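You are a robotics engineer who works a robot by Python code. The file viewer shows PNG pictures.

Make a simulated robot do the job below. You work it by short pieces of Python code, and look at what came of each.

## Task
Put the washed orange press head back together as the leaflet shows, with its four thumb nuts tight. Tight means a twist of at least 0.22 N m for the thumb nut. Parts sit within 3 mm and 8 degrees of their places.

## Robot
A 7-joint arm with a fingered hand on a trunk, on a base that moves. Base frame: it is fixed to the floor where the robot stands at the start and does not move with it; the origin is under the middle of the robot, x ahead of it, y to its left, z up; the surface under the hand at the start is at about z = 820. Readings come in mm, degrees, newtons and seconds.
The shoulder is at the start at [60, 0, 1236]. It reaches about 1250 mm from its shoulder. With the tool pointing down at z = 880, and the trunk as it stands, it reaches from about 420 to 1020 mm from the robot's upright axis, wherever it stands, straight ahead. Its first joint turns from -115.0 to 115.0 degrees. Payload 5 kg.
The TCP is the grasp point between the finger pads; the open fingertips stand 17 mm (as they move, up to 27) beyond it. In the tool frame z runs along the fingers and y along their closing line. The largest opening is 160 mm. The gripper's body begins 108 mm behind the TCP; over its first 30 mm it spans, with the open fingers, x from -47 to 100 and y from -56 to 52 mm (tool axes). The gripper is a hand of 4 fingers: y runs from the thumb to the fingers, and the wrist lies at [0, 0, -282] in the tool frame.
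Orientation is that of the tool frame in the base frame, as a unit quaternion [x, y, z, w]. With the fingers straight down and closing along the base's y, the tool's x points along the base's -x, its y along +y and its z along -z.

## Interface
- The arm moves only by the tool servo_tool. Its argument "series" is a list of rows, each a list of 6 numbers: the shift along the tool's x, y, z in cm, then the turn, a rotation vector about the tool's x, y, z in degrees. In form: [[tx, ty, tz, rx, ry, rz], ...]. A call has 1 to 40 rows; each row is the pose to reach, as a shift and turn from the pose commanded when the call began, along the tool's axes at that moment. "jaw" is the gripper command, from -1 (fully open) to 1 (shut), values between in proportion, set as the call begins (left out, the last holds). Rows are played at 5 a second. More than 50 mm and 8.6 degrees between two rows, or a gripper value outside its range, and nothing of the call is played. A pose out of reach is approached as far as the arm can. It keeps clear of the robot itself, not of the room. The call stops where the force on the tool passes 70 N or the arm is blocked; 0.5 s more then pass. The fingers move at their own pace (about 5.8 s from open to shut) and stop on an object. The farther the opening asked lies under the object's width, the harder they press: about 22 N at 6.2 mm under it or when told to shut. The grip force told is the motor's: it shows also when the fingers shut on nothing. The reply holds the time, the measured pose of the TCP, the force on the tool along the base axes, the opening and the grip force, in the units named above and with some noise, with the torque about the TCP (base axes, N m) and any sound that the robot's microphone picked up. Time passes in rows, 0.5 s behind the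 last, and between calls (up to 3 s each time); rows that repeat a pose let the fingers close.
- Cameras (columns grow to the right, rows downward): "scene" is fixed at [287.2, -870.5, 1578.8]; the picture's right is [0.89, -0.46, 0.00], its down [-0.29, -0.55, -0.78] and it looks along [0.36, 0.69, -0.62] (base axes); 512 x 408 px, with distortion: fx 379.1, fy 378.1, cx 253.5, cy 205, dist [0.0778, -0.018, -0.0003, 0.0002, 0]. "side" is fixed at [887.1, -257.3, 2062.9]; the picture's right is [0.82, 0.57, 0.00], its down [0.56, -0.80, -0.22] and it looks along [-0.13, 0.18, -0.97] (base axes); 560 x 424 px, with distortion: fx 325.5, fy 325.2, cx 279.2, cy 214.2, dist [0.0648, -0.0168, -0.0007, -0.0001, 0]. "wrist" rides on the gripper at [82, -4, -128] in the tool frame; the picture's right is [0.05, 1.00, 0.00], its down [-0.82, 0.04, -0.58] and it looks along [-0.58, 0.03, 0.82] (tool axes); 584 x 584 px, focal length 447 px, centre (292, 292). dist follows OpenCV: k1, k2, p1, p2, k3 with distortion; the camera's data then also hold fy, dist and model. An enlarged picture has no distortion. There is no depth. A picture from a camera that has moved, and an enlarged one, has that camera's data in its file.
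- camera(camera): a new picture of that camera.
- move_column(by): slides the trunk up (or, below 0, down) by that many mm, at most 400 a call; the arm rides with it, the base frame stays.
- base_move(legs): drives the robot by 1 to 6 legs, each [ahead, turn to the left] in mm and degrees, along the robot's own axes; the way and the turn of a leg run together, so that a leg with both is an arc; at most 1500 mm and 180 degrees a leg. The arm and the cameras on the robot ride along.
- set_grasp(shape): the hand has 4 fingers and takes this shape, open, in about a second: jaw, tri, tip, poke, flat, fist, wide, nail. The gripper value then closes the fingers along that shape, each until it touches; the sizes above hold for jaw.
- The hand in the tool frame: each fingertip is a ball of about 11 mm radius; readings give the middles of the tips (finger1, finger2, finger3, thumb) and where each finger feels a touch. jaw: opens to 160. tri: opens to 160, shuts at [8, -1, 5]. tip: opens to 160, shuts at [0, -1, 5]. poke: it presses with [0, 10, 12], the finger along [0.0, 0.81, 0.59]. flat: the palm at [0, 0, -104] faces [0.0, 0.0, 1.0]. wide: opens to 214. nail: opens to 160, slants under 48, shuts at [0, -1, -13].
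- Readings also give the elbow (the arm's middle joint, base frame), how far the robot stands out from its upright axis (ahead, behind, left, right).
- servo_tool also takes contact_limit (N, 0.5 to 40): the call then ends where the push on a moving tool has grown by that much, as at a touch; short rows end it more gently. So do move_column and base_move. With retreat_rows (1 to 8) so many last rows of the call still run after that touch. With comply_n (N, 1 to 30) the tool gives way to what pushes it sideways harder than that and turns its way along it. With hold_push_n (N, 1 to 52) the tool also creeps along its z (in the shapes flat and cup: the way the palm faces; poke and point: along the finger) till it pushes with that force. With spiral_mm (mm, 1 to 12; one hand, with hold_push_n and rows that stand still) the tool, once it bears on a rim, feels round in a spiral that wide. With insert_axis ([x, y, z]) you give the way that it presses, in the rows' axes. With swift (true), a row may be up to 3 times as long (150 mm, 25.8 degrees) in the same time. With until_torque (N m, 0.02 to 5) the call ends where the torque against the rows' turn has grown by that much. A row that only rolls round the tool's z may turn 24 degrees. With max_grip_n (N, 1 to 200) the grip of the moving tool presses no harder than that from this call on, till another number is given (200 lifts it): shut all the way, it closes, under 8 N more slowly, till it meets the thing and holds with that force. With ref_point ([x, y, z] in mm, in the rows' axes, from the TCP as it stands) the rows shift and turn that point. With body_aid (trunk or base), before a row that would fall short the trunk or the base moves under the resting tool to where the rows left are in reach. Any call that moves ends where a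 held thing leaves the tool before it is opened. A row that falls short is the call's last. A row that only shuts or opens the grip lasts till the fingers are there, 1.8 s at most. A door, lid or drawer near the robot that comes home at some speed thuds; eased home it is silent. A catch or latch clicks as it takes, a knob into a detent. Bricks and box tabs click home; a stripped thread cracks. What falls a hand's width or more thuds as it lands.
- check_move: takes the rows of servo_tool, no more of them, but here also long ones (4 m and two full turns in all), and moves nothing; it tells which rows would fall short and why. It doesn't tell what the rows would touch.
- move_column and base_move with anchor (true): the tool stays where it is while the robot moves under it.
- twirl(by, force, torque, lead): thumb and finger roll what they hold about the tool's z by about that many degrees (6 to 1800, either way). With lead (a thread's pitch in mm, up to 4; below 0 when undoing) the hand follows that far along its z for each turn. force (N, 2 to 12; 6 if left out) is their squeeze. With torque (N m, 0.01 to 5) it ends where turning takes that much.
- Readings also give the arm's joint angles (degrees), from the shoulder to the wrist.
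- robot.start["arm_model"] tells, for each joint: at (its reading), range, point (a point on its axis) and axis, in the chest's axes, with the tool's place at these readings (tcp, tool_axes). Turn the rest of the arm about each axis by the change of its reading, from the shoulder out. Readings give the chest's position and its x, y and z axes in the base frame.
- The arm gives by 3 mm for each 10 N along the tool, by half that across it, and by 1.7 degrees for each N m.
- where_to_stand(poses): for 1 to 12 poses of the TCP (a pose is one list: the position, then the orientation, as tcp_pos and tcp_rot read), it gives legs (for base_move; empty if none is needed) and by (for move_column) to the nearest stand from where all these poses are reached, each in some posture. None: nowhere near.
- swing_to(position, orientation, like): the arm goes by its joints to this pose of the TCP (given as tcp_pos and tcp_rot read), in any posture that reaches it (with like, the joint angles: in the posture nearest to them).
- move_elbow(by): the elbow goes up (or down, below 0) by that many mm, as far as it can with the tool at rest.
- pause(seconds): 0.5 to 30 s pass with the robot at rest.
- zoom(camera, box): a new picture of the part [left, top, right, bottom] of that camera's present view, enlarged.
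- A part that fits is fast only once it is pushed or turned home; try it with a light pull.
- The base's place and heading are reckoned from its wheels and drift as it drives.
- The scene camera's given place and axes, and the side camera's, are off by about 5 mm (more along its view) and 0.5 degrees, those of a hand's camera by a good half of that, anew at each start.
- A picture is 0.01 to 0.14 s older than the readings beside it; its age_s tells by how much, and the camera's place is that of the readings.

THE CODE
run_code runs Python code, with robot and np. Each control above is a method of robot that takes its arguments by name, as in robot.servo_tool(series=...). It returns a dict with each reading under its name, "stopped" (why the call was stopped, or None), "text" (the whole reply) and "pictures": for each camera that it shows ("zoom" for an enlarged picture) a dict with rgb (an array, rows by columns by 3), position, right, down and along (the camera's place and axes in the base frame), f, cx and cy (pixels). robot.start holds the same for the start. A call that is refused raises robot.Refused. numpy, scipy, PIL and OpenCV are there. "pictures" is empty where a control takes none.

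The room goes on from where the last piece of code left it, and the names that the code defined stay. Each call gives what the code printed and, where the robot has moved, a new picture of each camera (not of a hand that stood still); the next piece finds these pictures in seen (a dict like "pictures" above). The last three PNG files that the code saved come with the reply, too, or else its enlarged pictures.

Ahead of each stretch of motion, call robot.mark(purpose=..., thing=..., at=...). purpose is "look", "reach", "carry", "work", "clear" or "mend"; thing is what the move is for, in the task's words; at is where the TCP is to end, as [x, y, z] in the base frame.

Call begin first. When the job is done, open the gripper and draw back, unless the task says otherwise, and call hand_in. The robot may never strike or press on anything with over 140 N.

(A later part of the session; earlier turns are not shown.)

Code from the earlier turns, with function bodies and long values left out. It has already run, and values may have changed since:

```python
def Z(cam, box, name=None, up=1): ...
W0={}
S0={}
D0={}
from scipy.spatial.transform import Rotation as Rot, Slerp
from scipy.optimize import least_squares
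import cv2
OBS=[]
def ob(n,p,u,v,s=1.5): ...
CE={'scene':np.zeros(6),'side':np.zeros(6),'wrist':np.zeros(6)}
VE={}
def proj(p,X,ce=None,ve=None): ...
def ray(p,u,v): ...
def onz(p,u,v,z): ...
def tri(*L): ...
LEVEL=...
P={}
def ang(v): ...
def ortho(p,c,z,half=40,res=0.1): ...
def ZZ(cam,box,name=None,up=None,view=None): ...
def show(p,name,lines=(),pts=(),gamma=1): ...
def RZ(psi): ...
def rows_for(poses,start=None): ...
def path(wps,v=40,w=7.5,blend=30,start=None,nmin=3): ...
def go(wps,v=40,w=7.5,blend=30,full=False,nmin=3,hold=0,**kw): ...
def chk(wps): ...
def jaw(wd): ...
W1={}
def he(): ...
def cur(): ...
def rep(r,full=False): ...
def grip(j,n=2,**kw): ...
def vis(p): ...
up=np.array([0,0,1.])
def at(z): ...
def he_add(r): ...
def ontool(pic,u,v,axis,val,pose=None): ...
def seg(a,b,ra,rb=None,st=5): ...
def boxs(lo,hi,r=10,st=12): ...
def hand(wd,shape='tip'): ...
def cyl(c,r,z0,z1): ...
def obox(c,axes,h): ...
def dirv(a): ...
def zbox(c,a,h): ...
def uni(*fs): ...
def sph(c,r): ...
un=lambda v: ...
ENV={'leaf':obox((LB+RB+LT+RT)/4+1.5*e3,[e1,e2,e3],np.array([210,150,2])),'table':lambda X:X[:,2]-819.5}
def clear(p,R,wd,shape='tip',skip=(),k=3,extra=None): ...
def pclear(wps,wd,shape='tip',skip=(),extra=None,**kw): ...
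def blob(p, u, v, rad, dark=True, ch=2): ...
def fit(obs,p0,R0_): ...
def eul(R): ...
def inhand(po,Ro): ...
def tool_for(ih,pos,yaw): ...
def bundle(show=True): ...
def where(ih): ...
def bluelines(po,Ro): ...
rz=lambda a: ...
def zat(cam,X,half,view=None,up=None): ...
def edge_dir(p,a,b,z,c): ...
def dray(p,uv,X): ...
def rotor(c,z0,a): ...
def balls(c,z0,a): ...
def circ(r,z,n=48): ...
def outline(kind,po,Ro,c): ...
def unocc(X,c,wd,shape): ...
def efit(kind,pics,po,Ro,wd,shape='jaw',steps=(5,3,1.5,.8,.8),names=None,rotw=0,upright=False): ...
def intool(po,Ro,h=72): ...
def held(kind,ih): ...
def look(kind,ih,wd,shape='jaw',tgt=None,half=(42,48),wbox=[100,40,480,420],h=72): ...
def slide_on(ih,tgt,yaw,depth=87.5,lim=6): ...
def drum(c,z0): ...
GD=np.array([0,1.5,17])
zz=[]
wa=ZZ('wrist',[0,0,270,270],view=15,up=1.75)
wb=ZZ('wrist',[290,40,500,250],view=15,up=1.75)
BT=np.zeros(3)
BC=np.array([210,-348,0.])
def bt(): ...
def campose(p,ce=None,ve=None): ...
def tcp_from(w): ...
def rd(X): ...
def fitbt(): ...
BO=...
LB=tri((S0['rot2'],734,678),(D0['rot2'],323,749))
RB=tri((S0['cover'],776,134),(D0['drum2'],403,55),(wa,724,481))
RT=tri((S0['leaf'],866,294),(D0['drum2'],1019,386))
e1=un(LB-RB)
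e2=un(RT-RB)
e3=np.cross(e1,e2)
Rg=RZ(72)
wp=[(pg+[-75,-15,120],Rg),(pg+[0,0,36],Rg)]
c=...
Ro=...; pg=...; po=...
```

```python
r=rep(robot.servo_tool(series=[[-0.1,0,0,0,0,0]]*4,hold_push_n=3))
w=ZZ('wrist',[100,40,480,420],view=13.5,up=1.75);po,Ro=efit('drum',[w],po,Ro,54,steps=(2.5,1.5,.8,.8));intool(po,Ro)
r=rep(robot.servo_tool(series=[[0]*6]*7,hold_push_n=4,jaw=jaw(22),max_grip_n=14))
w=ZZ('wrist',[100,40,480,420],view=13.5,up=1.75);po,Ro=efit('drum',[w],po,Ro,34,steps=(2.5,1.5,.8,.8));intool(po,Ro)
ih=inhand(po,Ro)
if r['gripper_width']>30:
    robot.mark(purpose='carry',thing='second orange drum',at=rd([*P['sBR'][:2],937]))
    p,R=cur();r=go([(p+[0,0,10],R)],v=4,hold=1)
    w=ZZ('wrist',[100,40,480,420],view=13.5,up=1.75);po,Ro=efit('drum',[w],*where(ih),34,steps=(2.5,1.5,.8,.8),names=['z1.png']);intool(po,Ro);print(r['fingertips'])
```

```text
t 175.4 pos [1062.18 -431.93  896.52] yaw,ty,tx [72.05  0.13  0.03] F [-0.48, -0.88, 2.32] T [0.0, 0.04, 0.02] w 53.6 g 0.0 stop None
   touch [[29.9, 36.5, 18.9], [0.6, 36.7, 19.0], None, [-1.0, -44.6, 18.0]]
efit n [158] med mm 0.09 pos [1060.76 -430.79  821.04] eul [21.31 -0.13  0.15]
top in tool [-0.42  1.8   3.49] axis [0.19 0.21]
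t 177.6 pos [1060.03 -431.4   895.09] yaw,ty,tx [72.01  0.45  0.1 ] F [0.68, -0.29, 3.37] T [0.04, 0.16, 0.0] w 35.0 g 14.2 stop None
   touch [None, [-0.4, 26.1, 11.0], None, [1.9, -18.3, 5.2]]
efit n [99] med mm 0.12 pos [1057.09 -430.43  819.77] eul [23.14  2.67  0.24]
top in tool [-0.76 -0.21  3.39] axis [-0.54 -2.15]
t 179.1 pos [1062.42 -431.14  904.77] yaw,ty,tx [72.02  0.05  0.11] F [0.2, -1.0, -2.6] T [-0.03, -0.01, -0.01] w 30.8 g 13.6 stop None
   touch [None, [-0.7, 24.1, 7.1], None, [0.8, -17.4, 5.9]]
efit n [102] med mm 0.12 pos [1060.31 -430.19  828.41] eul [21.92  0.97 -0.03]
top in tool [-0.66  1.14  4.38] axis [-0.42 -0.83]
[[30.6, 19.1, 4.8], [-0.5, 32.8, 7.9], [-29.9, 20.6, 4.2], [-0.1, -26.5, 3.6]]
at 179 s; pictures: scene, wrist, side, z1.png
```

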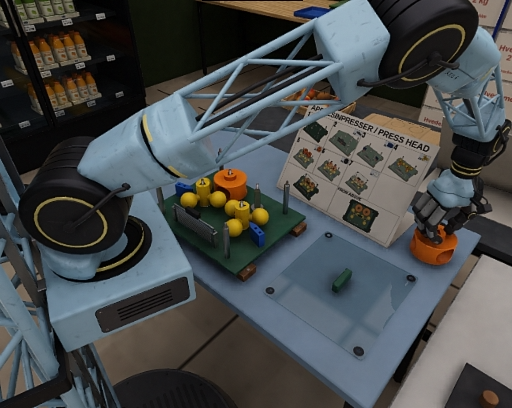

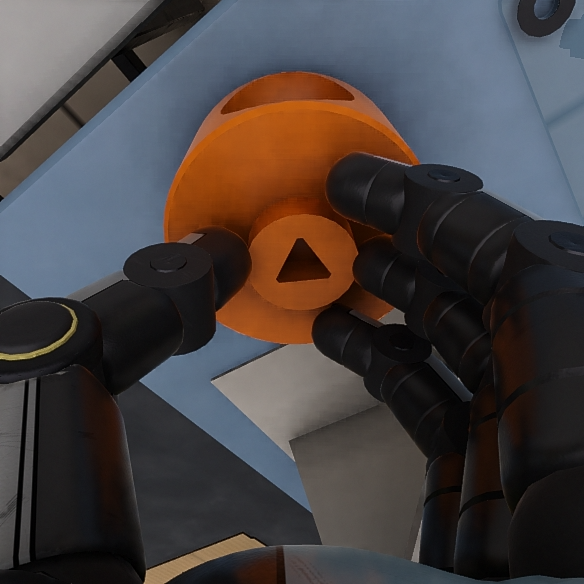

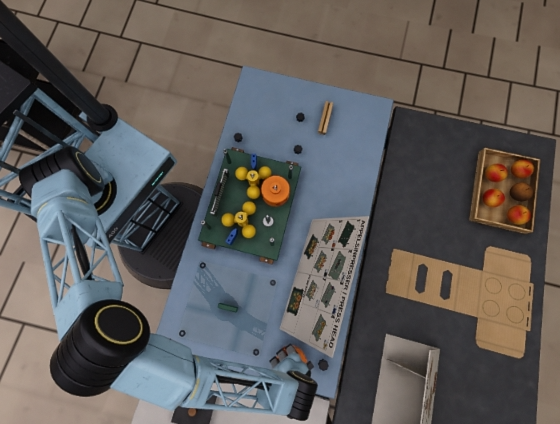

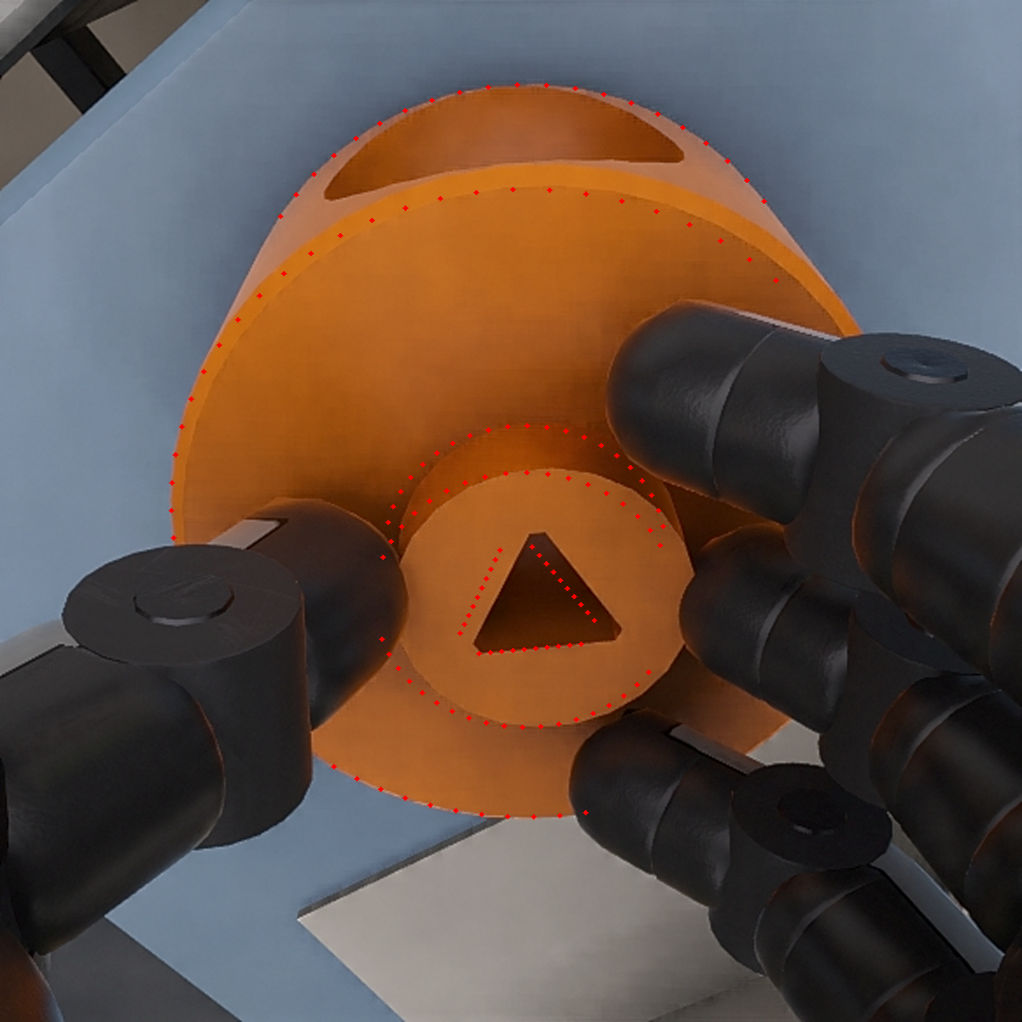

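```python
p,R=cur();Ro=rz(21.3);po=p+R.apply([0,4,4.2])-[0,0,72]
po,Ro=efit('drum',[w],po,Ro,34,steps=(2.5,1.5,.8,.8));intool(po,Ro)
ih=inhand(po,Ro);del ENV['drum2'];z0=ih[0][2]
ENV['cover']=uni(zbox([774,-412,823],21,[148,135,3]),zbox([774,-412,838],21,[36,11,14]))
r=go([([1010,-445,918],R),([940,-440,940],R)],v=20)
w=ZZ('wrist',[100,40,480,420],view=13.5,up=1.75);po,Ro=efit('drum',[w],*where(ih),34,steps=(2.5,1.5,.8,.8));intool(po,Ro);ih=inhand(po,Ro)
yawD=65.7
pl,RL=tool_for(ih,P['sBR']+[0,0,11],yawD);p,R=cur()
print(clear(pl-[0,0,98],RL,54,'jaw',skip=('sBR','plate'),extra=held('drum',ih)))
wp=[([850,-350,1020],rz(12)*R),([780,-230,1078],rz(28)*R),(np.r_[pl[:2]+[3,-6],1078],RL),(pl,RL)]
if ih[0][2]-z0<0.7 and pclear(wp,36,'jaw',extra=held('drum',ih),v=22,blend=25,skip=('table',))>7:
    r=go(wp,v=22,blend=25,hold=1)
    a,b,pics=look('drum',ih,34,tgt=P['sBR'])
```

```text
efit n [147] med mm 0.07 pos [1060.57 -430.25  828.66] eul [20.53 -1.38 -0.26]
top in tool [-0.06  3.77  4.14] axis [0.08 1.47]
t 181.5 pos [ 938.33 -441.33  937.7 ] yaw,ty,tx [72.09 -0.    0.04] F [-0.3, 0.5, -2.9] T [-0.02, 0.04, 0.02] w 28.5 g 14.1 stop None
   touch [None, [-0.6, 24.7, 6.9], None, [0.9, -16.4, 6.1]]
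efit n [147] med mm 0.09 pos [ 936.39 -440.69  861.31] eul [20.52 -1.47 -0.46]
top in tool [0.02 3.96 4.42] axis [-0.02  1.54]
[(6.1, 'rotR', [29.0, 39.0, 41.0]), (8.1, 'drumL', [-45.0, -7.0, 70.0]), (28.4, 'postBR', [44.0, -12.0, 70.0])]
clear [('sBR', (13.0, [0.0, 3.0, 51.0], [716.0, -73.0, 1035.0])), ('postBR', (26.7, [44.0, -12.0, 70.0], [717.0, -75.0, 1048.0])), ('cover', (36.4, [-1.0, 48.0, 72.0], [936.0, -439.0, 940.0]))]
t 187.3 pos [ 716.56  -71.15 1037.31] yaw,ty,tx [117.03   1.5   -0.78] F [0.1, -0.7, -2.1] T [0.03, -0.01, -0.01] w 28.5 g 14.1 stop None
   touch [None, [-1.1, 23.9, 6.9], None, [0.9, -17.3, 6.0]]
efit n [146] med mm 0.09 pos [712.79 -73.11 961.  ] eul [65.5   0.17 -0.14]
top in tool [-0.02  3.86  4.43] axis [-0.04  1.48]
efit n [91, 45] med mm 0.1 pos [714.44 -72.55 960.63] eul [65.5   0.14 -0.28]
wrist [ 0.33  1.92 12.97] fixed [ 1.99  2.49 12.6 ]
at 187 s; pictures: scene, wrist, side, z3.png, z1.png, z2.png
```

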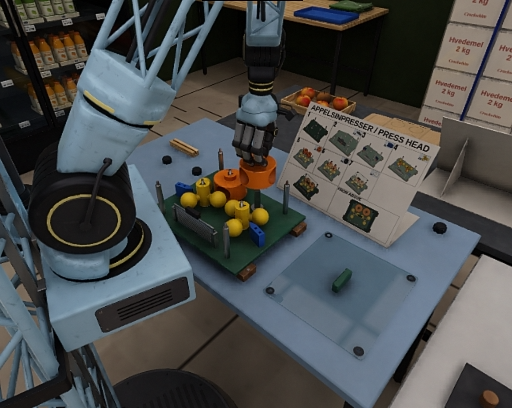

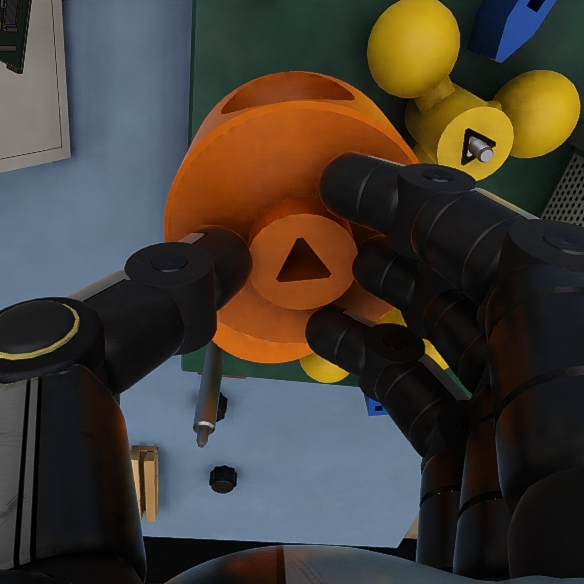

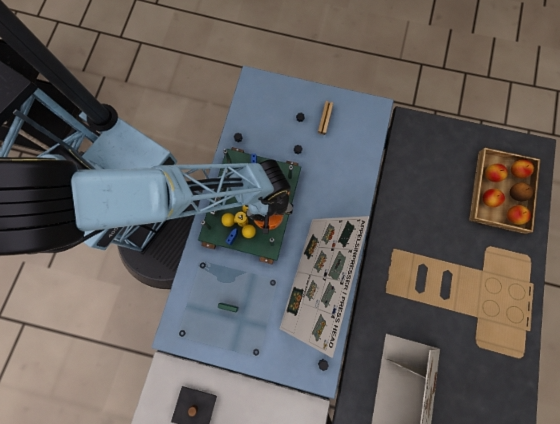

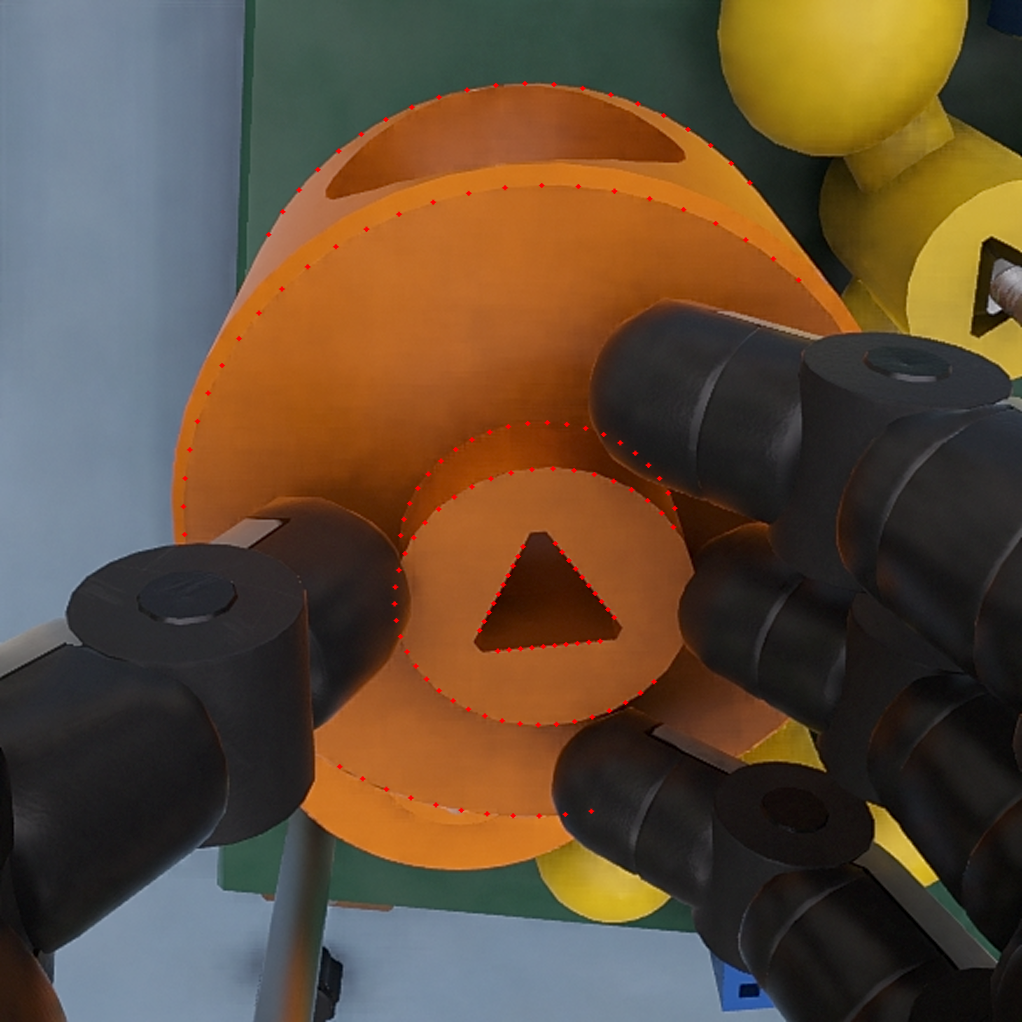

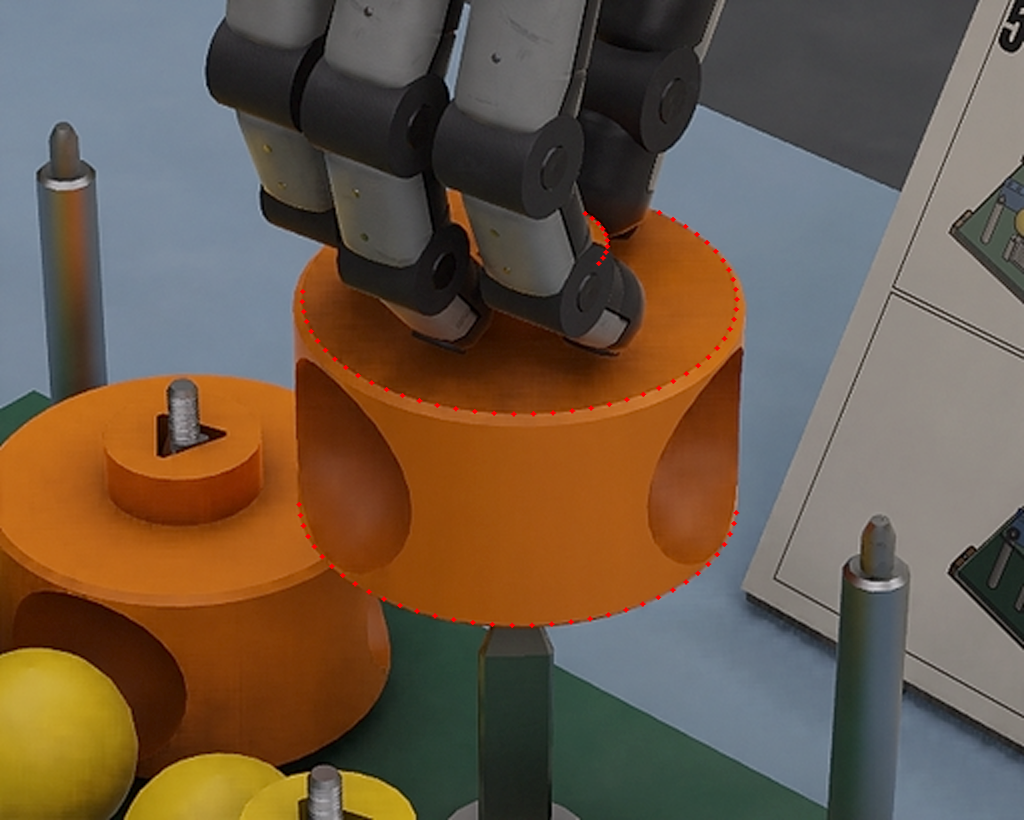

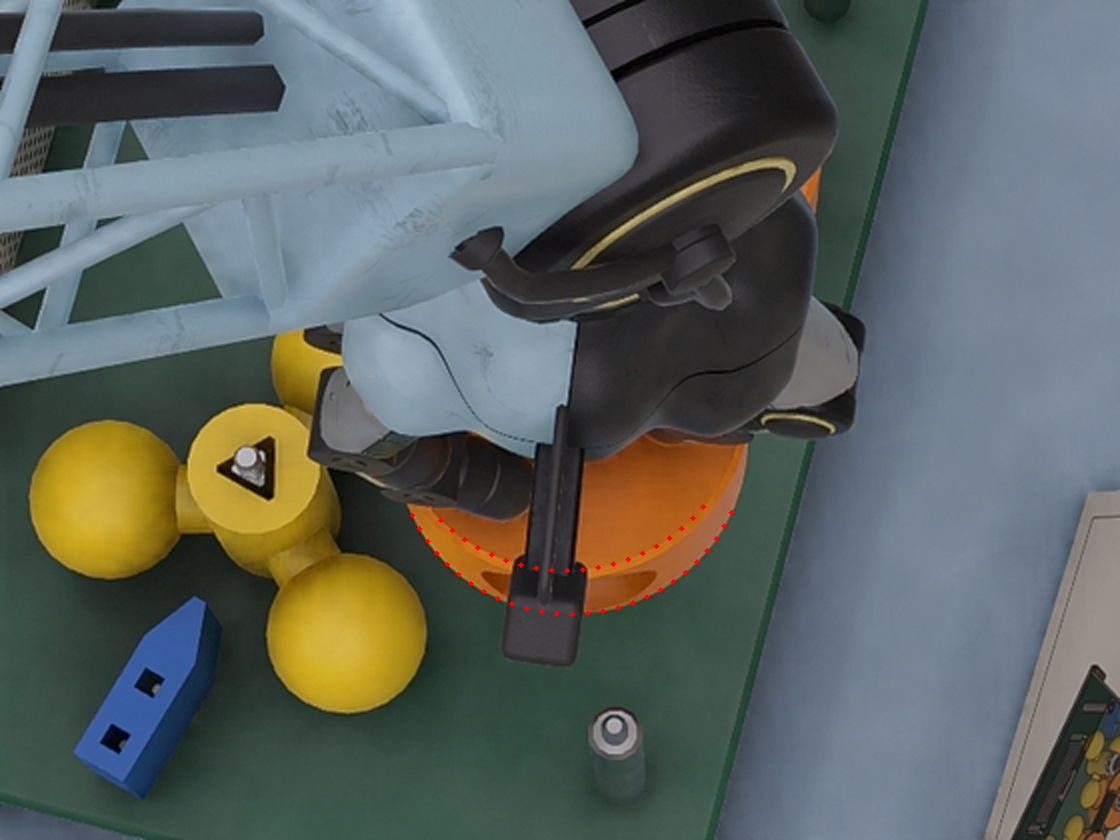

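```python
z=zat('wrist',P['sFR'],110,17);pr=proj(z,P['sFR']);q=blob(z,*pr,55,dark=False);print(onz(z,*q,P['sFR'][2])-P['sFR']);zq=(P['sFR'].copy(),z,*q)
ih=inhand(b[0],a[1])
r=slide_on(ih,P['sBR'],yawD)
a,b,pics=look('drum',ih,34,tgt=P['sBR'])
```

```text
[-1.2  -0.65  0.  ]
t 189.1 pos [ 715.26  -75.01 1014.12] yaw,ty,tx [117.49   1.31  -0.27] F [-0.1, 0.2, -2.9] T [-0.03, -0.02, 0.03] w 28.5 g 14.3 stop None
   touch [None, [-1.3, 23.4, 7.3], None, [0.3, -17.2, 5.5]]
e [  0.94  -0.69 -10.61] [65.96 -0.02  0.38]
t 193.6 pos [714.67 -74.96 937.37] yaw,ty,tx [117.5    1.3   -0.29] F [-0.4, 0.3, -1.5] T [-0.02, -0.03, -0.02] w 28.5 g 13.7 stop stopped in row 19: the force on the tool changed by as much as was asked; the commanded pose now lies on the row's line, as far along as the tool got
   touch [None, [-0.7, 23.9, 7.0], None, [2.2, -17.0, 6.0]]
   stopped in row 19 the force on the tool changed by as much as was asked; the commanded pose now lies on the row's line, as far along as the tool got
e [  0.37  -0.68 -87.36]
efit n [143] med mm 0.09 pos [711.   -76.75 861.31] eul [65.77  0.49 -0.08]
top in tool [0.11 3.4  4.14] axis [-0.19  0.82]
efit n [76, 40] med mm 0.08 pos [712.46 -75.88 860.93] eul [65.76  0.33 -0.34]
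wrist [ -1.45  -1.72 -86.72] fixed [  0.01  -0.85 -87.1 ]
at 194 s; pictures: scene, wrist, side, z3.png, z1.png, z2.png
```

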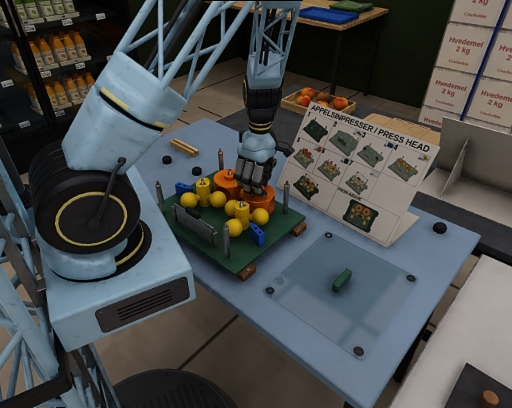

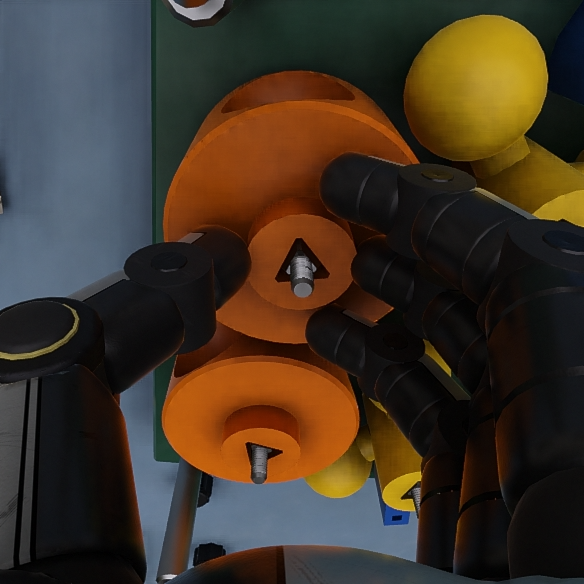

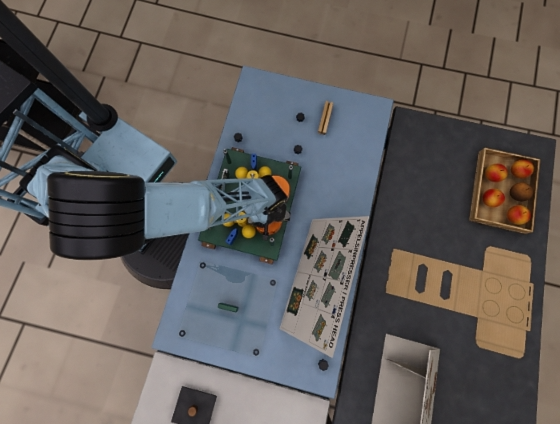

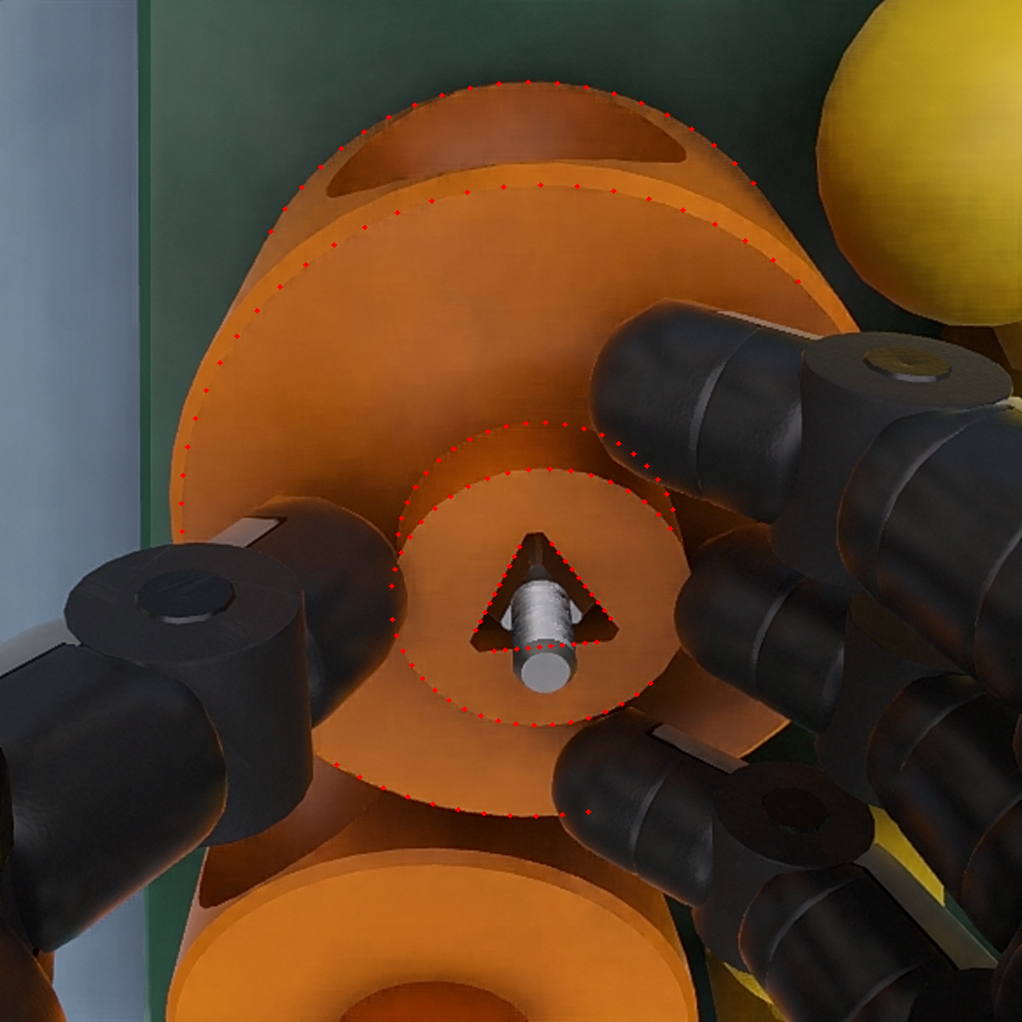

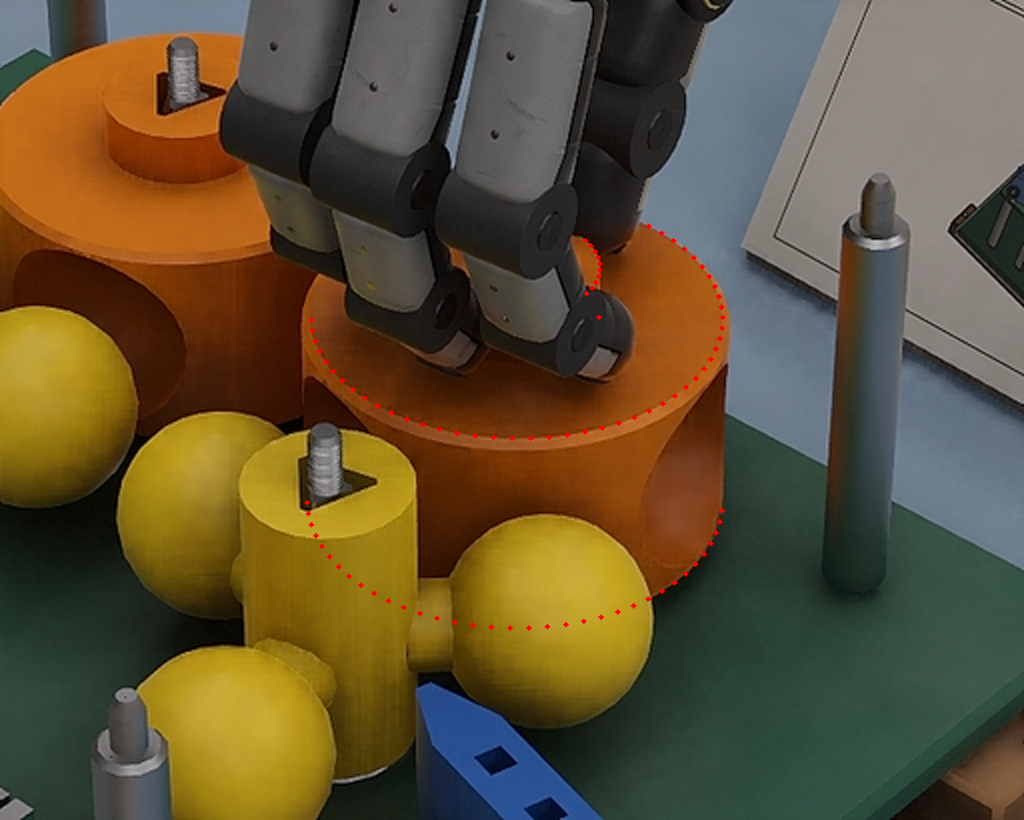

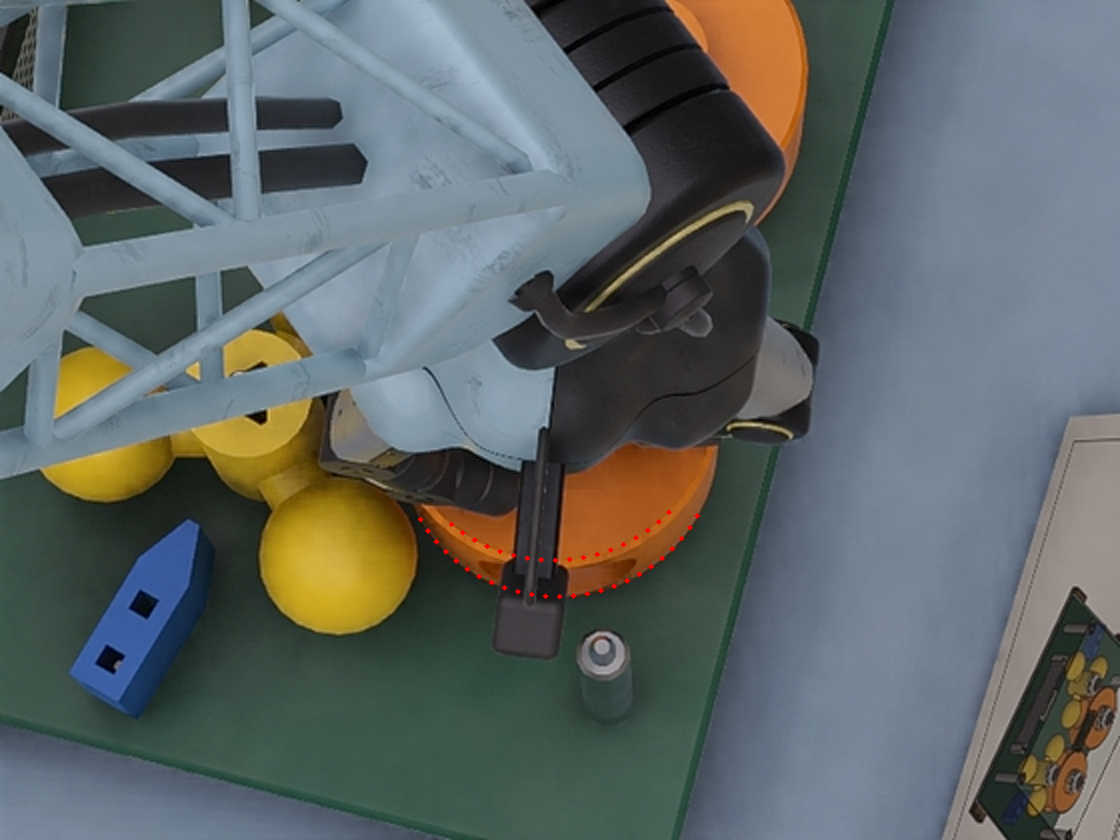

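```python
ENV['drumR']=drum(P['sBR'],860.8)
z=zat('wrist',P['sBL'],110,18);pr=proj(z,P['sBL']);show(z,'z2.png',pts=[P['sBL']])
BO+=[zq,(P['sBR'].copy(),pics[0],545,673)];fitbt()
ZT=P['n2'][2]-20;print('table',ZT);ENV['table']=lambda X:X[:,2]-ZT
for n in LEVEL[3]: ENV[n]=cyl(P[n],17,ZT,ZT+20)
ENV['rack']=zbox([652,420.5,ZT+12],110.5,[72,16,12])
GN=np.array([0,1.5,20.]);Rg=RZ(70);pg=np.r_[P['n2'][:2],ZT]-Rg.apply(GN);print(clear(pg,Rg,48,skip=('n2',),k=4))
for n,psi in (('sBL',0),('sBR',-60),('sFL',20),('sFR',41)):
    print(n,[(dp,*clear(np.r_[P[n][:2],952.5],RZ(psi+dp),40,k=1,skip=(n,{'sBL':'drumL','sBR':'drumR','sFL':'rotL','sFR':'rotR'}[n]))[0][:2]) for dp in (-60,-45,-30,0,30,45,60)])
p,R=cur()
wp=[(p+[0,0,75],R),(p+[-15,45,110],rz(-6)*R)]
if pclear(wp,54,'jaw',v=28,skip=('drumR','sBR'))>8:
    robot.mark(purpose='clear',thing='second orange drum',at=rd(wp[-1][0]))
    r=grip(jaw(54),2,max_grip_n=20)
    r=go(wp,v=28)
    robot.mark(purpose='reach',thing='thumb nut',at=rd(pg))
    r=rep(robot.set_grasp(shape='tip'))
    wp=[(np.r_[pg[:2]+[5,-25],1040],Rg),(pg+[0,0,130],Rg),(pg+[0,0,38],Rg)]
    if pclear(wp,90,v=22)>10:
        r=go(wp,v=22,jaw=jaw(47),hold=1)
        w=ZZ('wrist',[190,110,390,310],view=19,up=1.75);show(w,'z1.png',gamma=.55,pts=[P['n2']])
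```

```text
BT [1.59 3.53 0.29] res [-0.17  0.04  0.61 -0.57  0.2   0.55  0.14  0.42 -0.63  0.14 -0.16 -0.57]
table 821.1180002505685
[(3.0, 'table', [0.0, 34.0, 6.0]), (35.0, 'n1', [-30.0, 120.0, -11.0]), (39.5, 'plate', [0.0, -47.0, -29.0]), (52.7, 'postBL', [94.0, -16.0, -132.0])]
sBL [(-60, 38.3, 'rotL'), (-45, 23.7, 'postBL'), (-30, 7.0, 'postBL'), (0, 9.2, 'postBL'), (30, 18.2, 'postBL'), (45, 32.1, 'drumR'), (60, 32.2, 'rotL')]
sBR [(-60, 2.5, 'postBR'), (-45, 11.2, 'postBR'), (-30, 30.2, 'postBR'), (0, 34.7, 'rotR'), (30, 38.7, 'rotR'), (45, 28.9, 'drumL'), (60, 11.3, 'sBL')]
sFL [(-60, 4.9, 'postBL'), (-45, 5.6, 'postBL'), (-30, 34.0, 'postBL'), (0, 36.5, 'bL'), (30, 22.7, 'postFL'), (45, -5.8, 'postFL'), (60, 1.5, 'postFL')]
sFR [(-60, 23.7, 'drumR'), (-45, 26.9, 'drumL'), (-30, 24.7, 'rotL'), (0, 25.6, 'rotL'), (30, 15.6, 'sieve'), (45, 15.8, 'sieve'), (60, 16.1, 'sieve')]
clear [('rotR', (24.1, [30.0, 37.0, 6.0], [715.0, -74.0, 943.0])), ('sFR', (34.2, [0.0, 49.0, -14.0], [715.0, -74.0, 943.0])), ('drumL', (35.7, [-30.0, 37.0, 6.0], [715.0, -74.0, 943.0]))]
t 195.5 pos [713.73 -73.84 936.19] yaw,ty,tx [117.46   1.22  -0.39] F [0.39, 0.04, 0.47] T [0.01, -0.03, 0.0] w 55.6 g 0.1 stop None
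   touch [None, None, None, [5.6, -46.1, 18.3]]
t 197.5 pos [ 702.51  -28.2  1048.16] yaw,ty,tx [111.16   1.14  -0.53] F [-0.7, 0.3, 0.0] T [-0.03, 0.03, 0.01] w 53.7 g 0.1 stop None
t 198.4 pos [ 702.43  -28.26 1047.94] yaw,ty,tx [111.2    1.2   -0.51] F [0.6, 0.1, -1.1] T [0.01, 0.0, 0.01] w 159.3 g 0.0 stop None
clear [('n2', (37.5, [0.0, 55.0, 6.0], [637.0, 241.0, 879.0])), ('table', (41.0, [0.0, 55.0, 6.0], [637.0, 241.0, 879.0])), ('plate', (42.0, [0.0, -57.0, 4.0], [637.0, 241.0, 879.0]))]
t 203.2 pos [636.44 240.44 879.95] yaw,ty,tx [70.1   0.15  0.03] F [0.1, -0.4, 0.3] T [-0.02, 0.03, 0.0] w 46.7 g 0.0 stop None
at 203 s; pictures: scene, wrist, side, z2.png, z1.png
```

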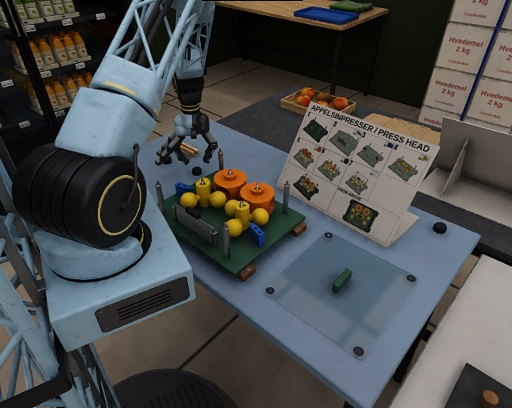

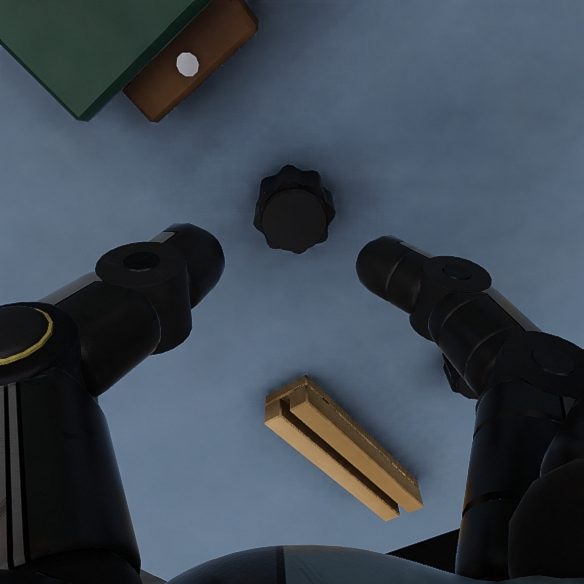

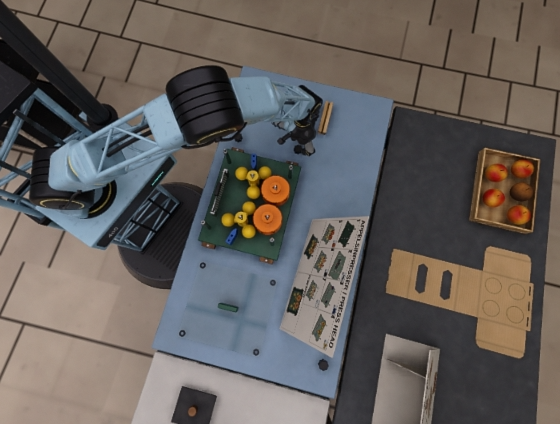

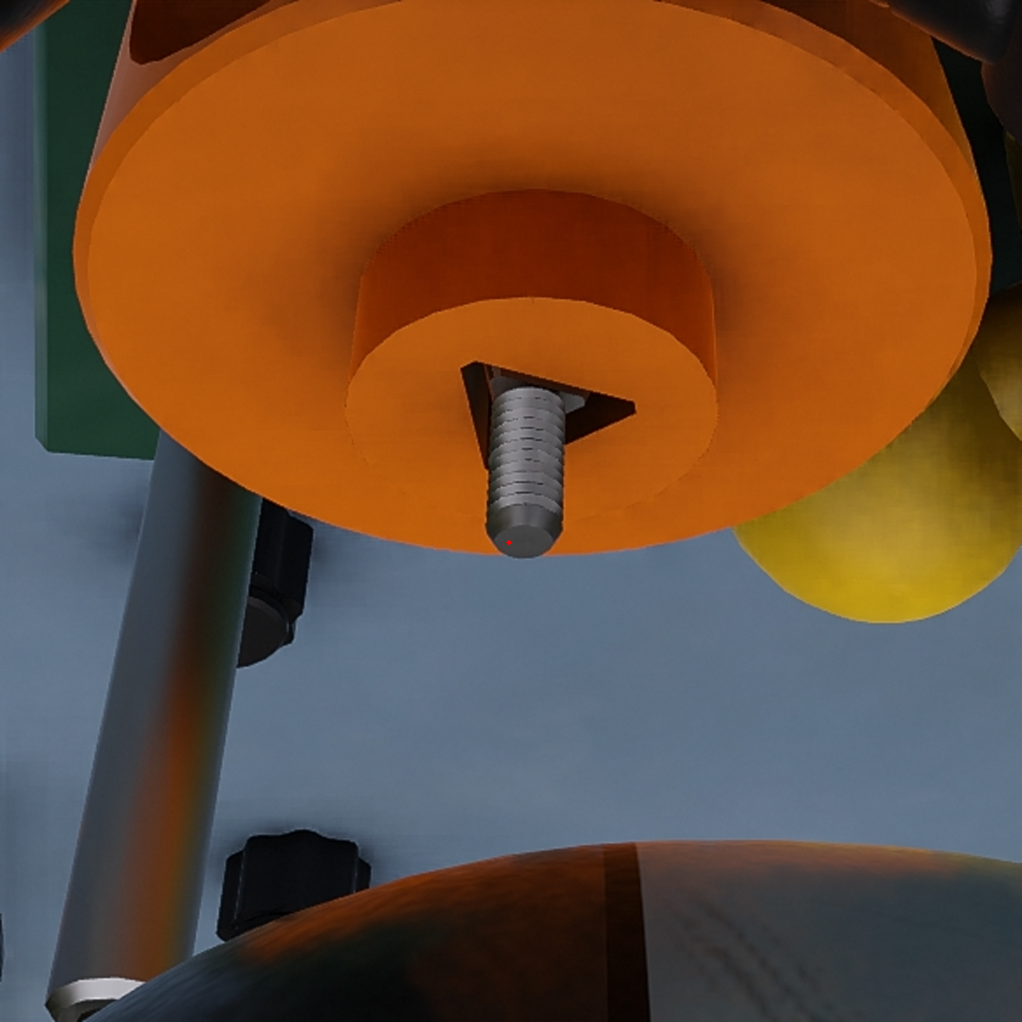

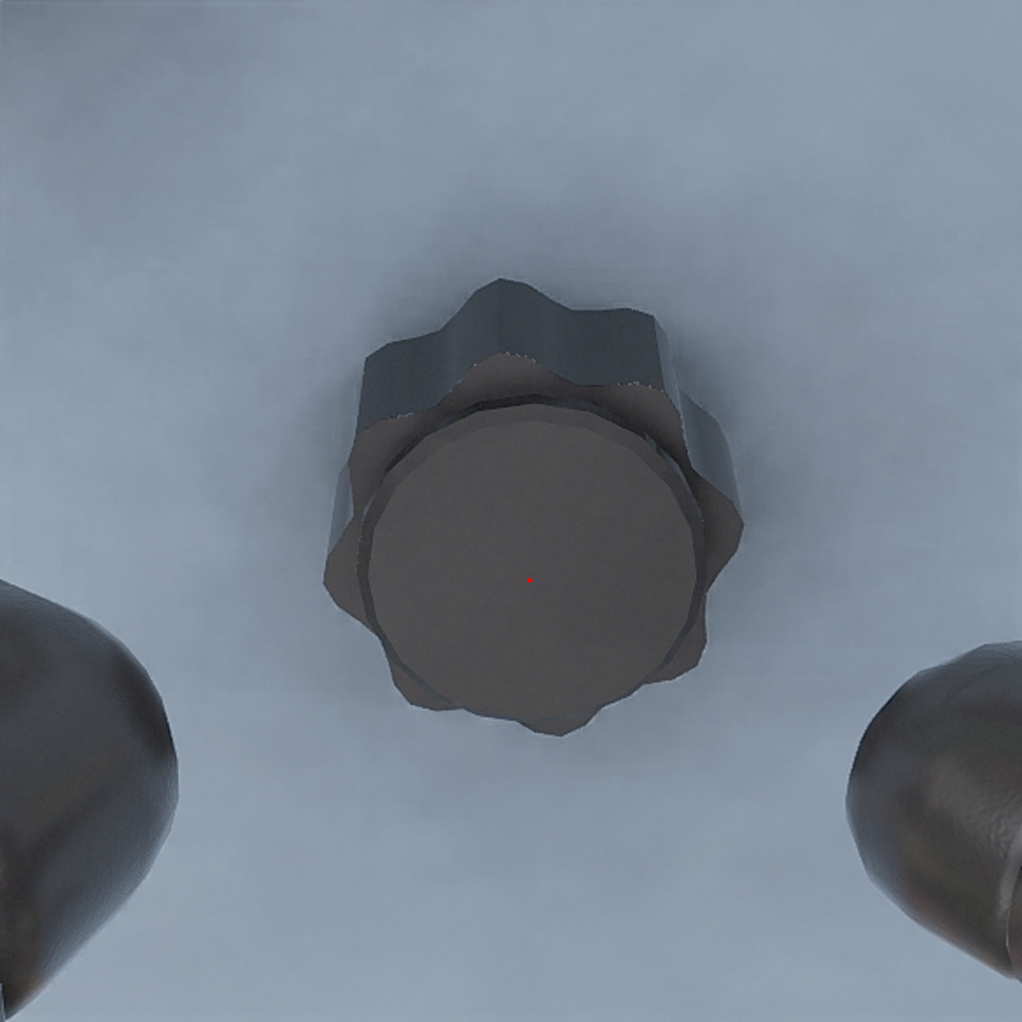

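```python
BO+=[(P['sBL'].copy(),z,524,542)]
z=zat('wrist',P['scBL'],110,19);pr=proj(z,P['scBL']);q=blob(z,*pr,85,dark=False);BO+=[(P['scBL'].copy(),z,*q)]
cap=np.array([onz(w,*uv,ZT+20) for uv in ((369,570),(696,575),(537,420),(530,720))]);ct=cap.mean(0);BO+=[(P['n2'].copy(),w,*proj(w,ct))];fitbt()
cap=np.array([onz(w,*uv,ZT+20) for uv in ((369,570),(696,575),(537,420),(530,720))]);ct=cap.mean(0);print(ct-P['n2'],np.linalg.norm(cap-ct,axis=1))
tips=[(506,353),(660,389),(744,523),(698,667),(563,736),(411,703),(324,583),(358,437)]
for zl in (16,17,18):
    X=np.array([onz(w,*uv,ZT+zl) for uv in tips]);print(zl,X.mean(0)-ct,np.linalg.norm(X-X.mean(0),axis=1),[round(ang(x-X.mean(0))%45,1) for x in X])
print([np.hypot(*(onz(w,*uv,ZT)-ct)[:2]) for uv in ((500,279),(654,316),(366,358),(572,309),(440,330))])
```

```text
BT [1.56 4.05 0.25] res [-0.25  0.01  0.55 -0.66  0.23  0.66  0.2   0.57 -0.53  0.39 -0.02 -0.37 -0.19  0.15  0.11 -0.55 -0.1  -0.2 ]
[-0.1  -0.19  0.  ] [13.49 13.43 13.45 13.79]
16 [-0.01  0.12 -4.  ] [17.65 17.68 17.75 17.91 17.83 17.76 17.83 17.66] [np.float64(35.2), np.float64(38.1), np.float64(37.1), np.float64(36.1), np.float64(36.8), np.float64(36.4), np.float64(36.5), np.float64(36.7)]
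17 [-0.14 -0.35 -3.  ] [17.55 17.58 17.65 17.81 17.73 17.66 17.73 17.56] [np.float64(35.2), np.float64(38.1), np.float64(37.1), np.float64(36.1), np.float64(36.8), np.float64(36.4), np.float64(36.5), np.float64(36.7)]
18 [-0.27 -0.82 -2.  ] [17.45 17.48 17.55 17.71 17.62 17.56 17.63 17.46] [np.float64(35.2), np.float64(38.1), np.float64(37.1), np.float64(36.1), np.float64(36.8), np.float64(36.4), np.float64(36.5), np.float64(36.7)]
[np.float64(17.967072458440526), np.float64(17.937639980910852), np.float64(17.933730475134887), np.float64(15.538089775507471), np.float64(15.443639653637195)]
at 203 s; pictures: 367_zoom.png
```

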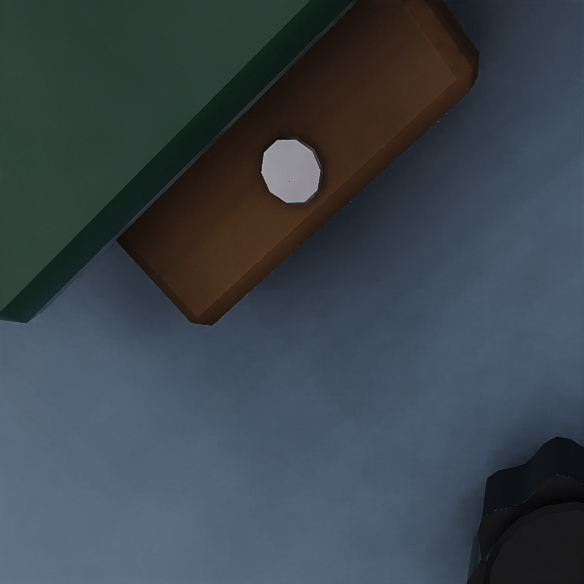

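```python
_outline=outline
def outline(kind,po,Ro,c):
    if kind!='nut': return _outline(kind,po,Ro,c)
    cl=Ro.inv().apply(c-po);a=np.arange(96)*2*np.pi/96;rr=16.55+1.25*np.cos(8*a);dr=-10*np.sin(8*a)
    B=np.c_[rr*np.cos(a),rr*np.sin(a),0*a];T=np.c_[dr*np.cos(a)-rr*np.sin(a),dr*np.sin(a)+rr*np.cos(a),0*a];T/=np.linalg.norm(T,axis=1)[:,None]
    X=[B,B+[0,0,16.3],circ(13.5,20,48)[0]];Ts=[T,T,circ(13.5,20,48)[1]]
    for sg in (1,-1):
        v=B[:,:2]-cl[:2];j=(sg*(cl[0]*v[:,1]-cl[1]*v[:,0])/np.linalg.norm(v,axis=1)).argmax();X.append(B[j]+np.outer(np.linspace(2,14,8),up));Ts.append(np.tile(up,(8,1)))
    X=np.vstack(X);T=np.vstack(Ts);dl=cl-X;dl/=np.linalg.norm(dl,axis=1)[:,None];ok=np.ones(len(X),bool)
    for t in np.arange(.7,40,.7):
        Y=X+t*dl;q=np.hypot(Y[:,0],Y[:,1]);ok&=~(((q<16.55+1.25*np.cos(8*np.arctan2(Y[:,1],Y[:,0]))-.12)&(Y[:,2]<16.25))|((q<14.3)&(Y[:,2]<19.5)))
    return po+Ro.apply(X),Ro.apply(T),ok
NB=[200,170,400,370]
def nutfit(x0,wd,box=NB,name='z1.png',steps=(3,2,1,.6,.6),**kw):
    w=ZZ('wrist',box,view=50,up=1.75);a=efit('nut',[w],*x0,wd,'tip',steps=steps,**kw);c=campose(w)[0];X,T,ok=outline('nut',*a,c)
    if name: show(w,name,pts=X[ok&unocc(X,c,wd,'tip')],gamma=.55)
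    intool(*a,20);return a
po,Ro=nutfit((ct-[0,0,20],rz(36.6)),47,[190,110,390,310],'z2.png')
Rg=RZ(59.1);pg=np.r_[po[:2],ZT]-Rg.apply(GN)
r=go([(pg+[0,0,10],Rg)],v=10,w=4)
r=go([(pg,Rg)],v=3,contact_limit=2.5)
po,Ro=nutfit((po,Ro),47)
e=cur()[1].inv().apply(po-cur()[0]);print(e)
if abs(e[0])<1.3 and e[2]<21.6:
    r=grip(jaw(24),3,max_grip_n=5);po,Ro=nutfit((po,Ro),31);print(r['fingertips'])
```

```text
efit n [191] med mm 0.08 pos [635.63 241.21 820.93] eul [36.69  0.29 -0.77]
top in tool [-0.4   1.15 39.03] axis [-0.8   0.14]
t 204.7 pos [636.64 241.24 852.65] yaw,ty,tx [58.96  0.15  0.15] F [-0.5, 0.8, -0.8] T [-0.01, 0.0, -0.02] w 46.7 g 0.1 stop None
t 206.3 pos [636.69 239.36 839.21] yaw,ty,tx [59.01 -0.3  -0.13] F [0.1, 0.7, 0.3] T [-0.01, 0.02, 0.0] w 46.7 g 0.1 stop None
efit n [179] med mm 0.08 pos [634.43 240.4  821.55] eul [36.68  0.47 -0.84]
top in tool [-0.07  2.47 -2.36] axis [-1.   -0.29]
[ 0.28  2.57 17.64]
t 208.0 pos [636.63 239.63 839.26] yaw,ty,tx [59.01 -0.31 -0.11] F [-0.03, -0.15, 0.19] T [0.0, 0.0, -0.02] w 29.0 g 4.5 stop None
   touch [None, [0.4, 15.5, 7.0], None, [0.6, -16.6, 4.1]]
efit n [151] med mm 0.08 pos [637.06 238.66 822.06] eul [36.62  0.09 -1.25]
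top in tool [ 0.22 -0.68 -2.79] axis [-1.18  0.24]
[[30.2, 105.7, -0.6], [0.2, 24.0, 6.7], [-30.3, 110.0, -4.2], [0.0, -27.1, 4.1]]
at 208 s; pictures: scene, wrist, side, z2.png, z1.png
```

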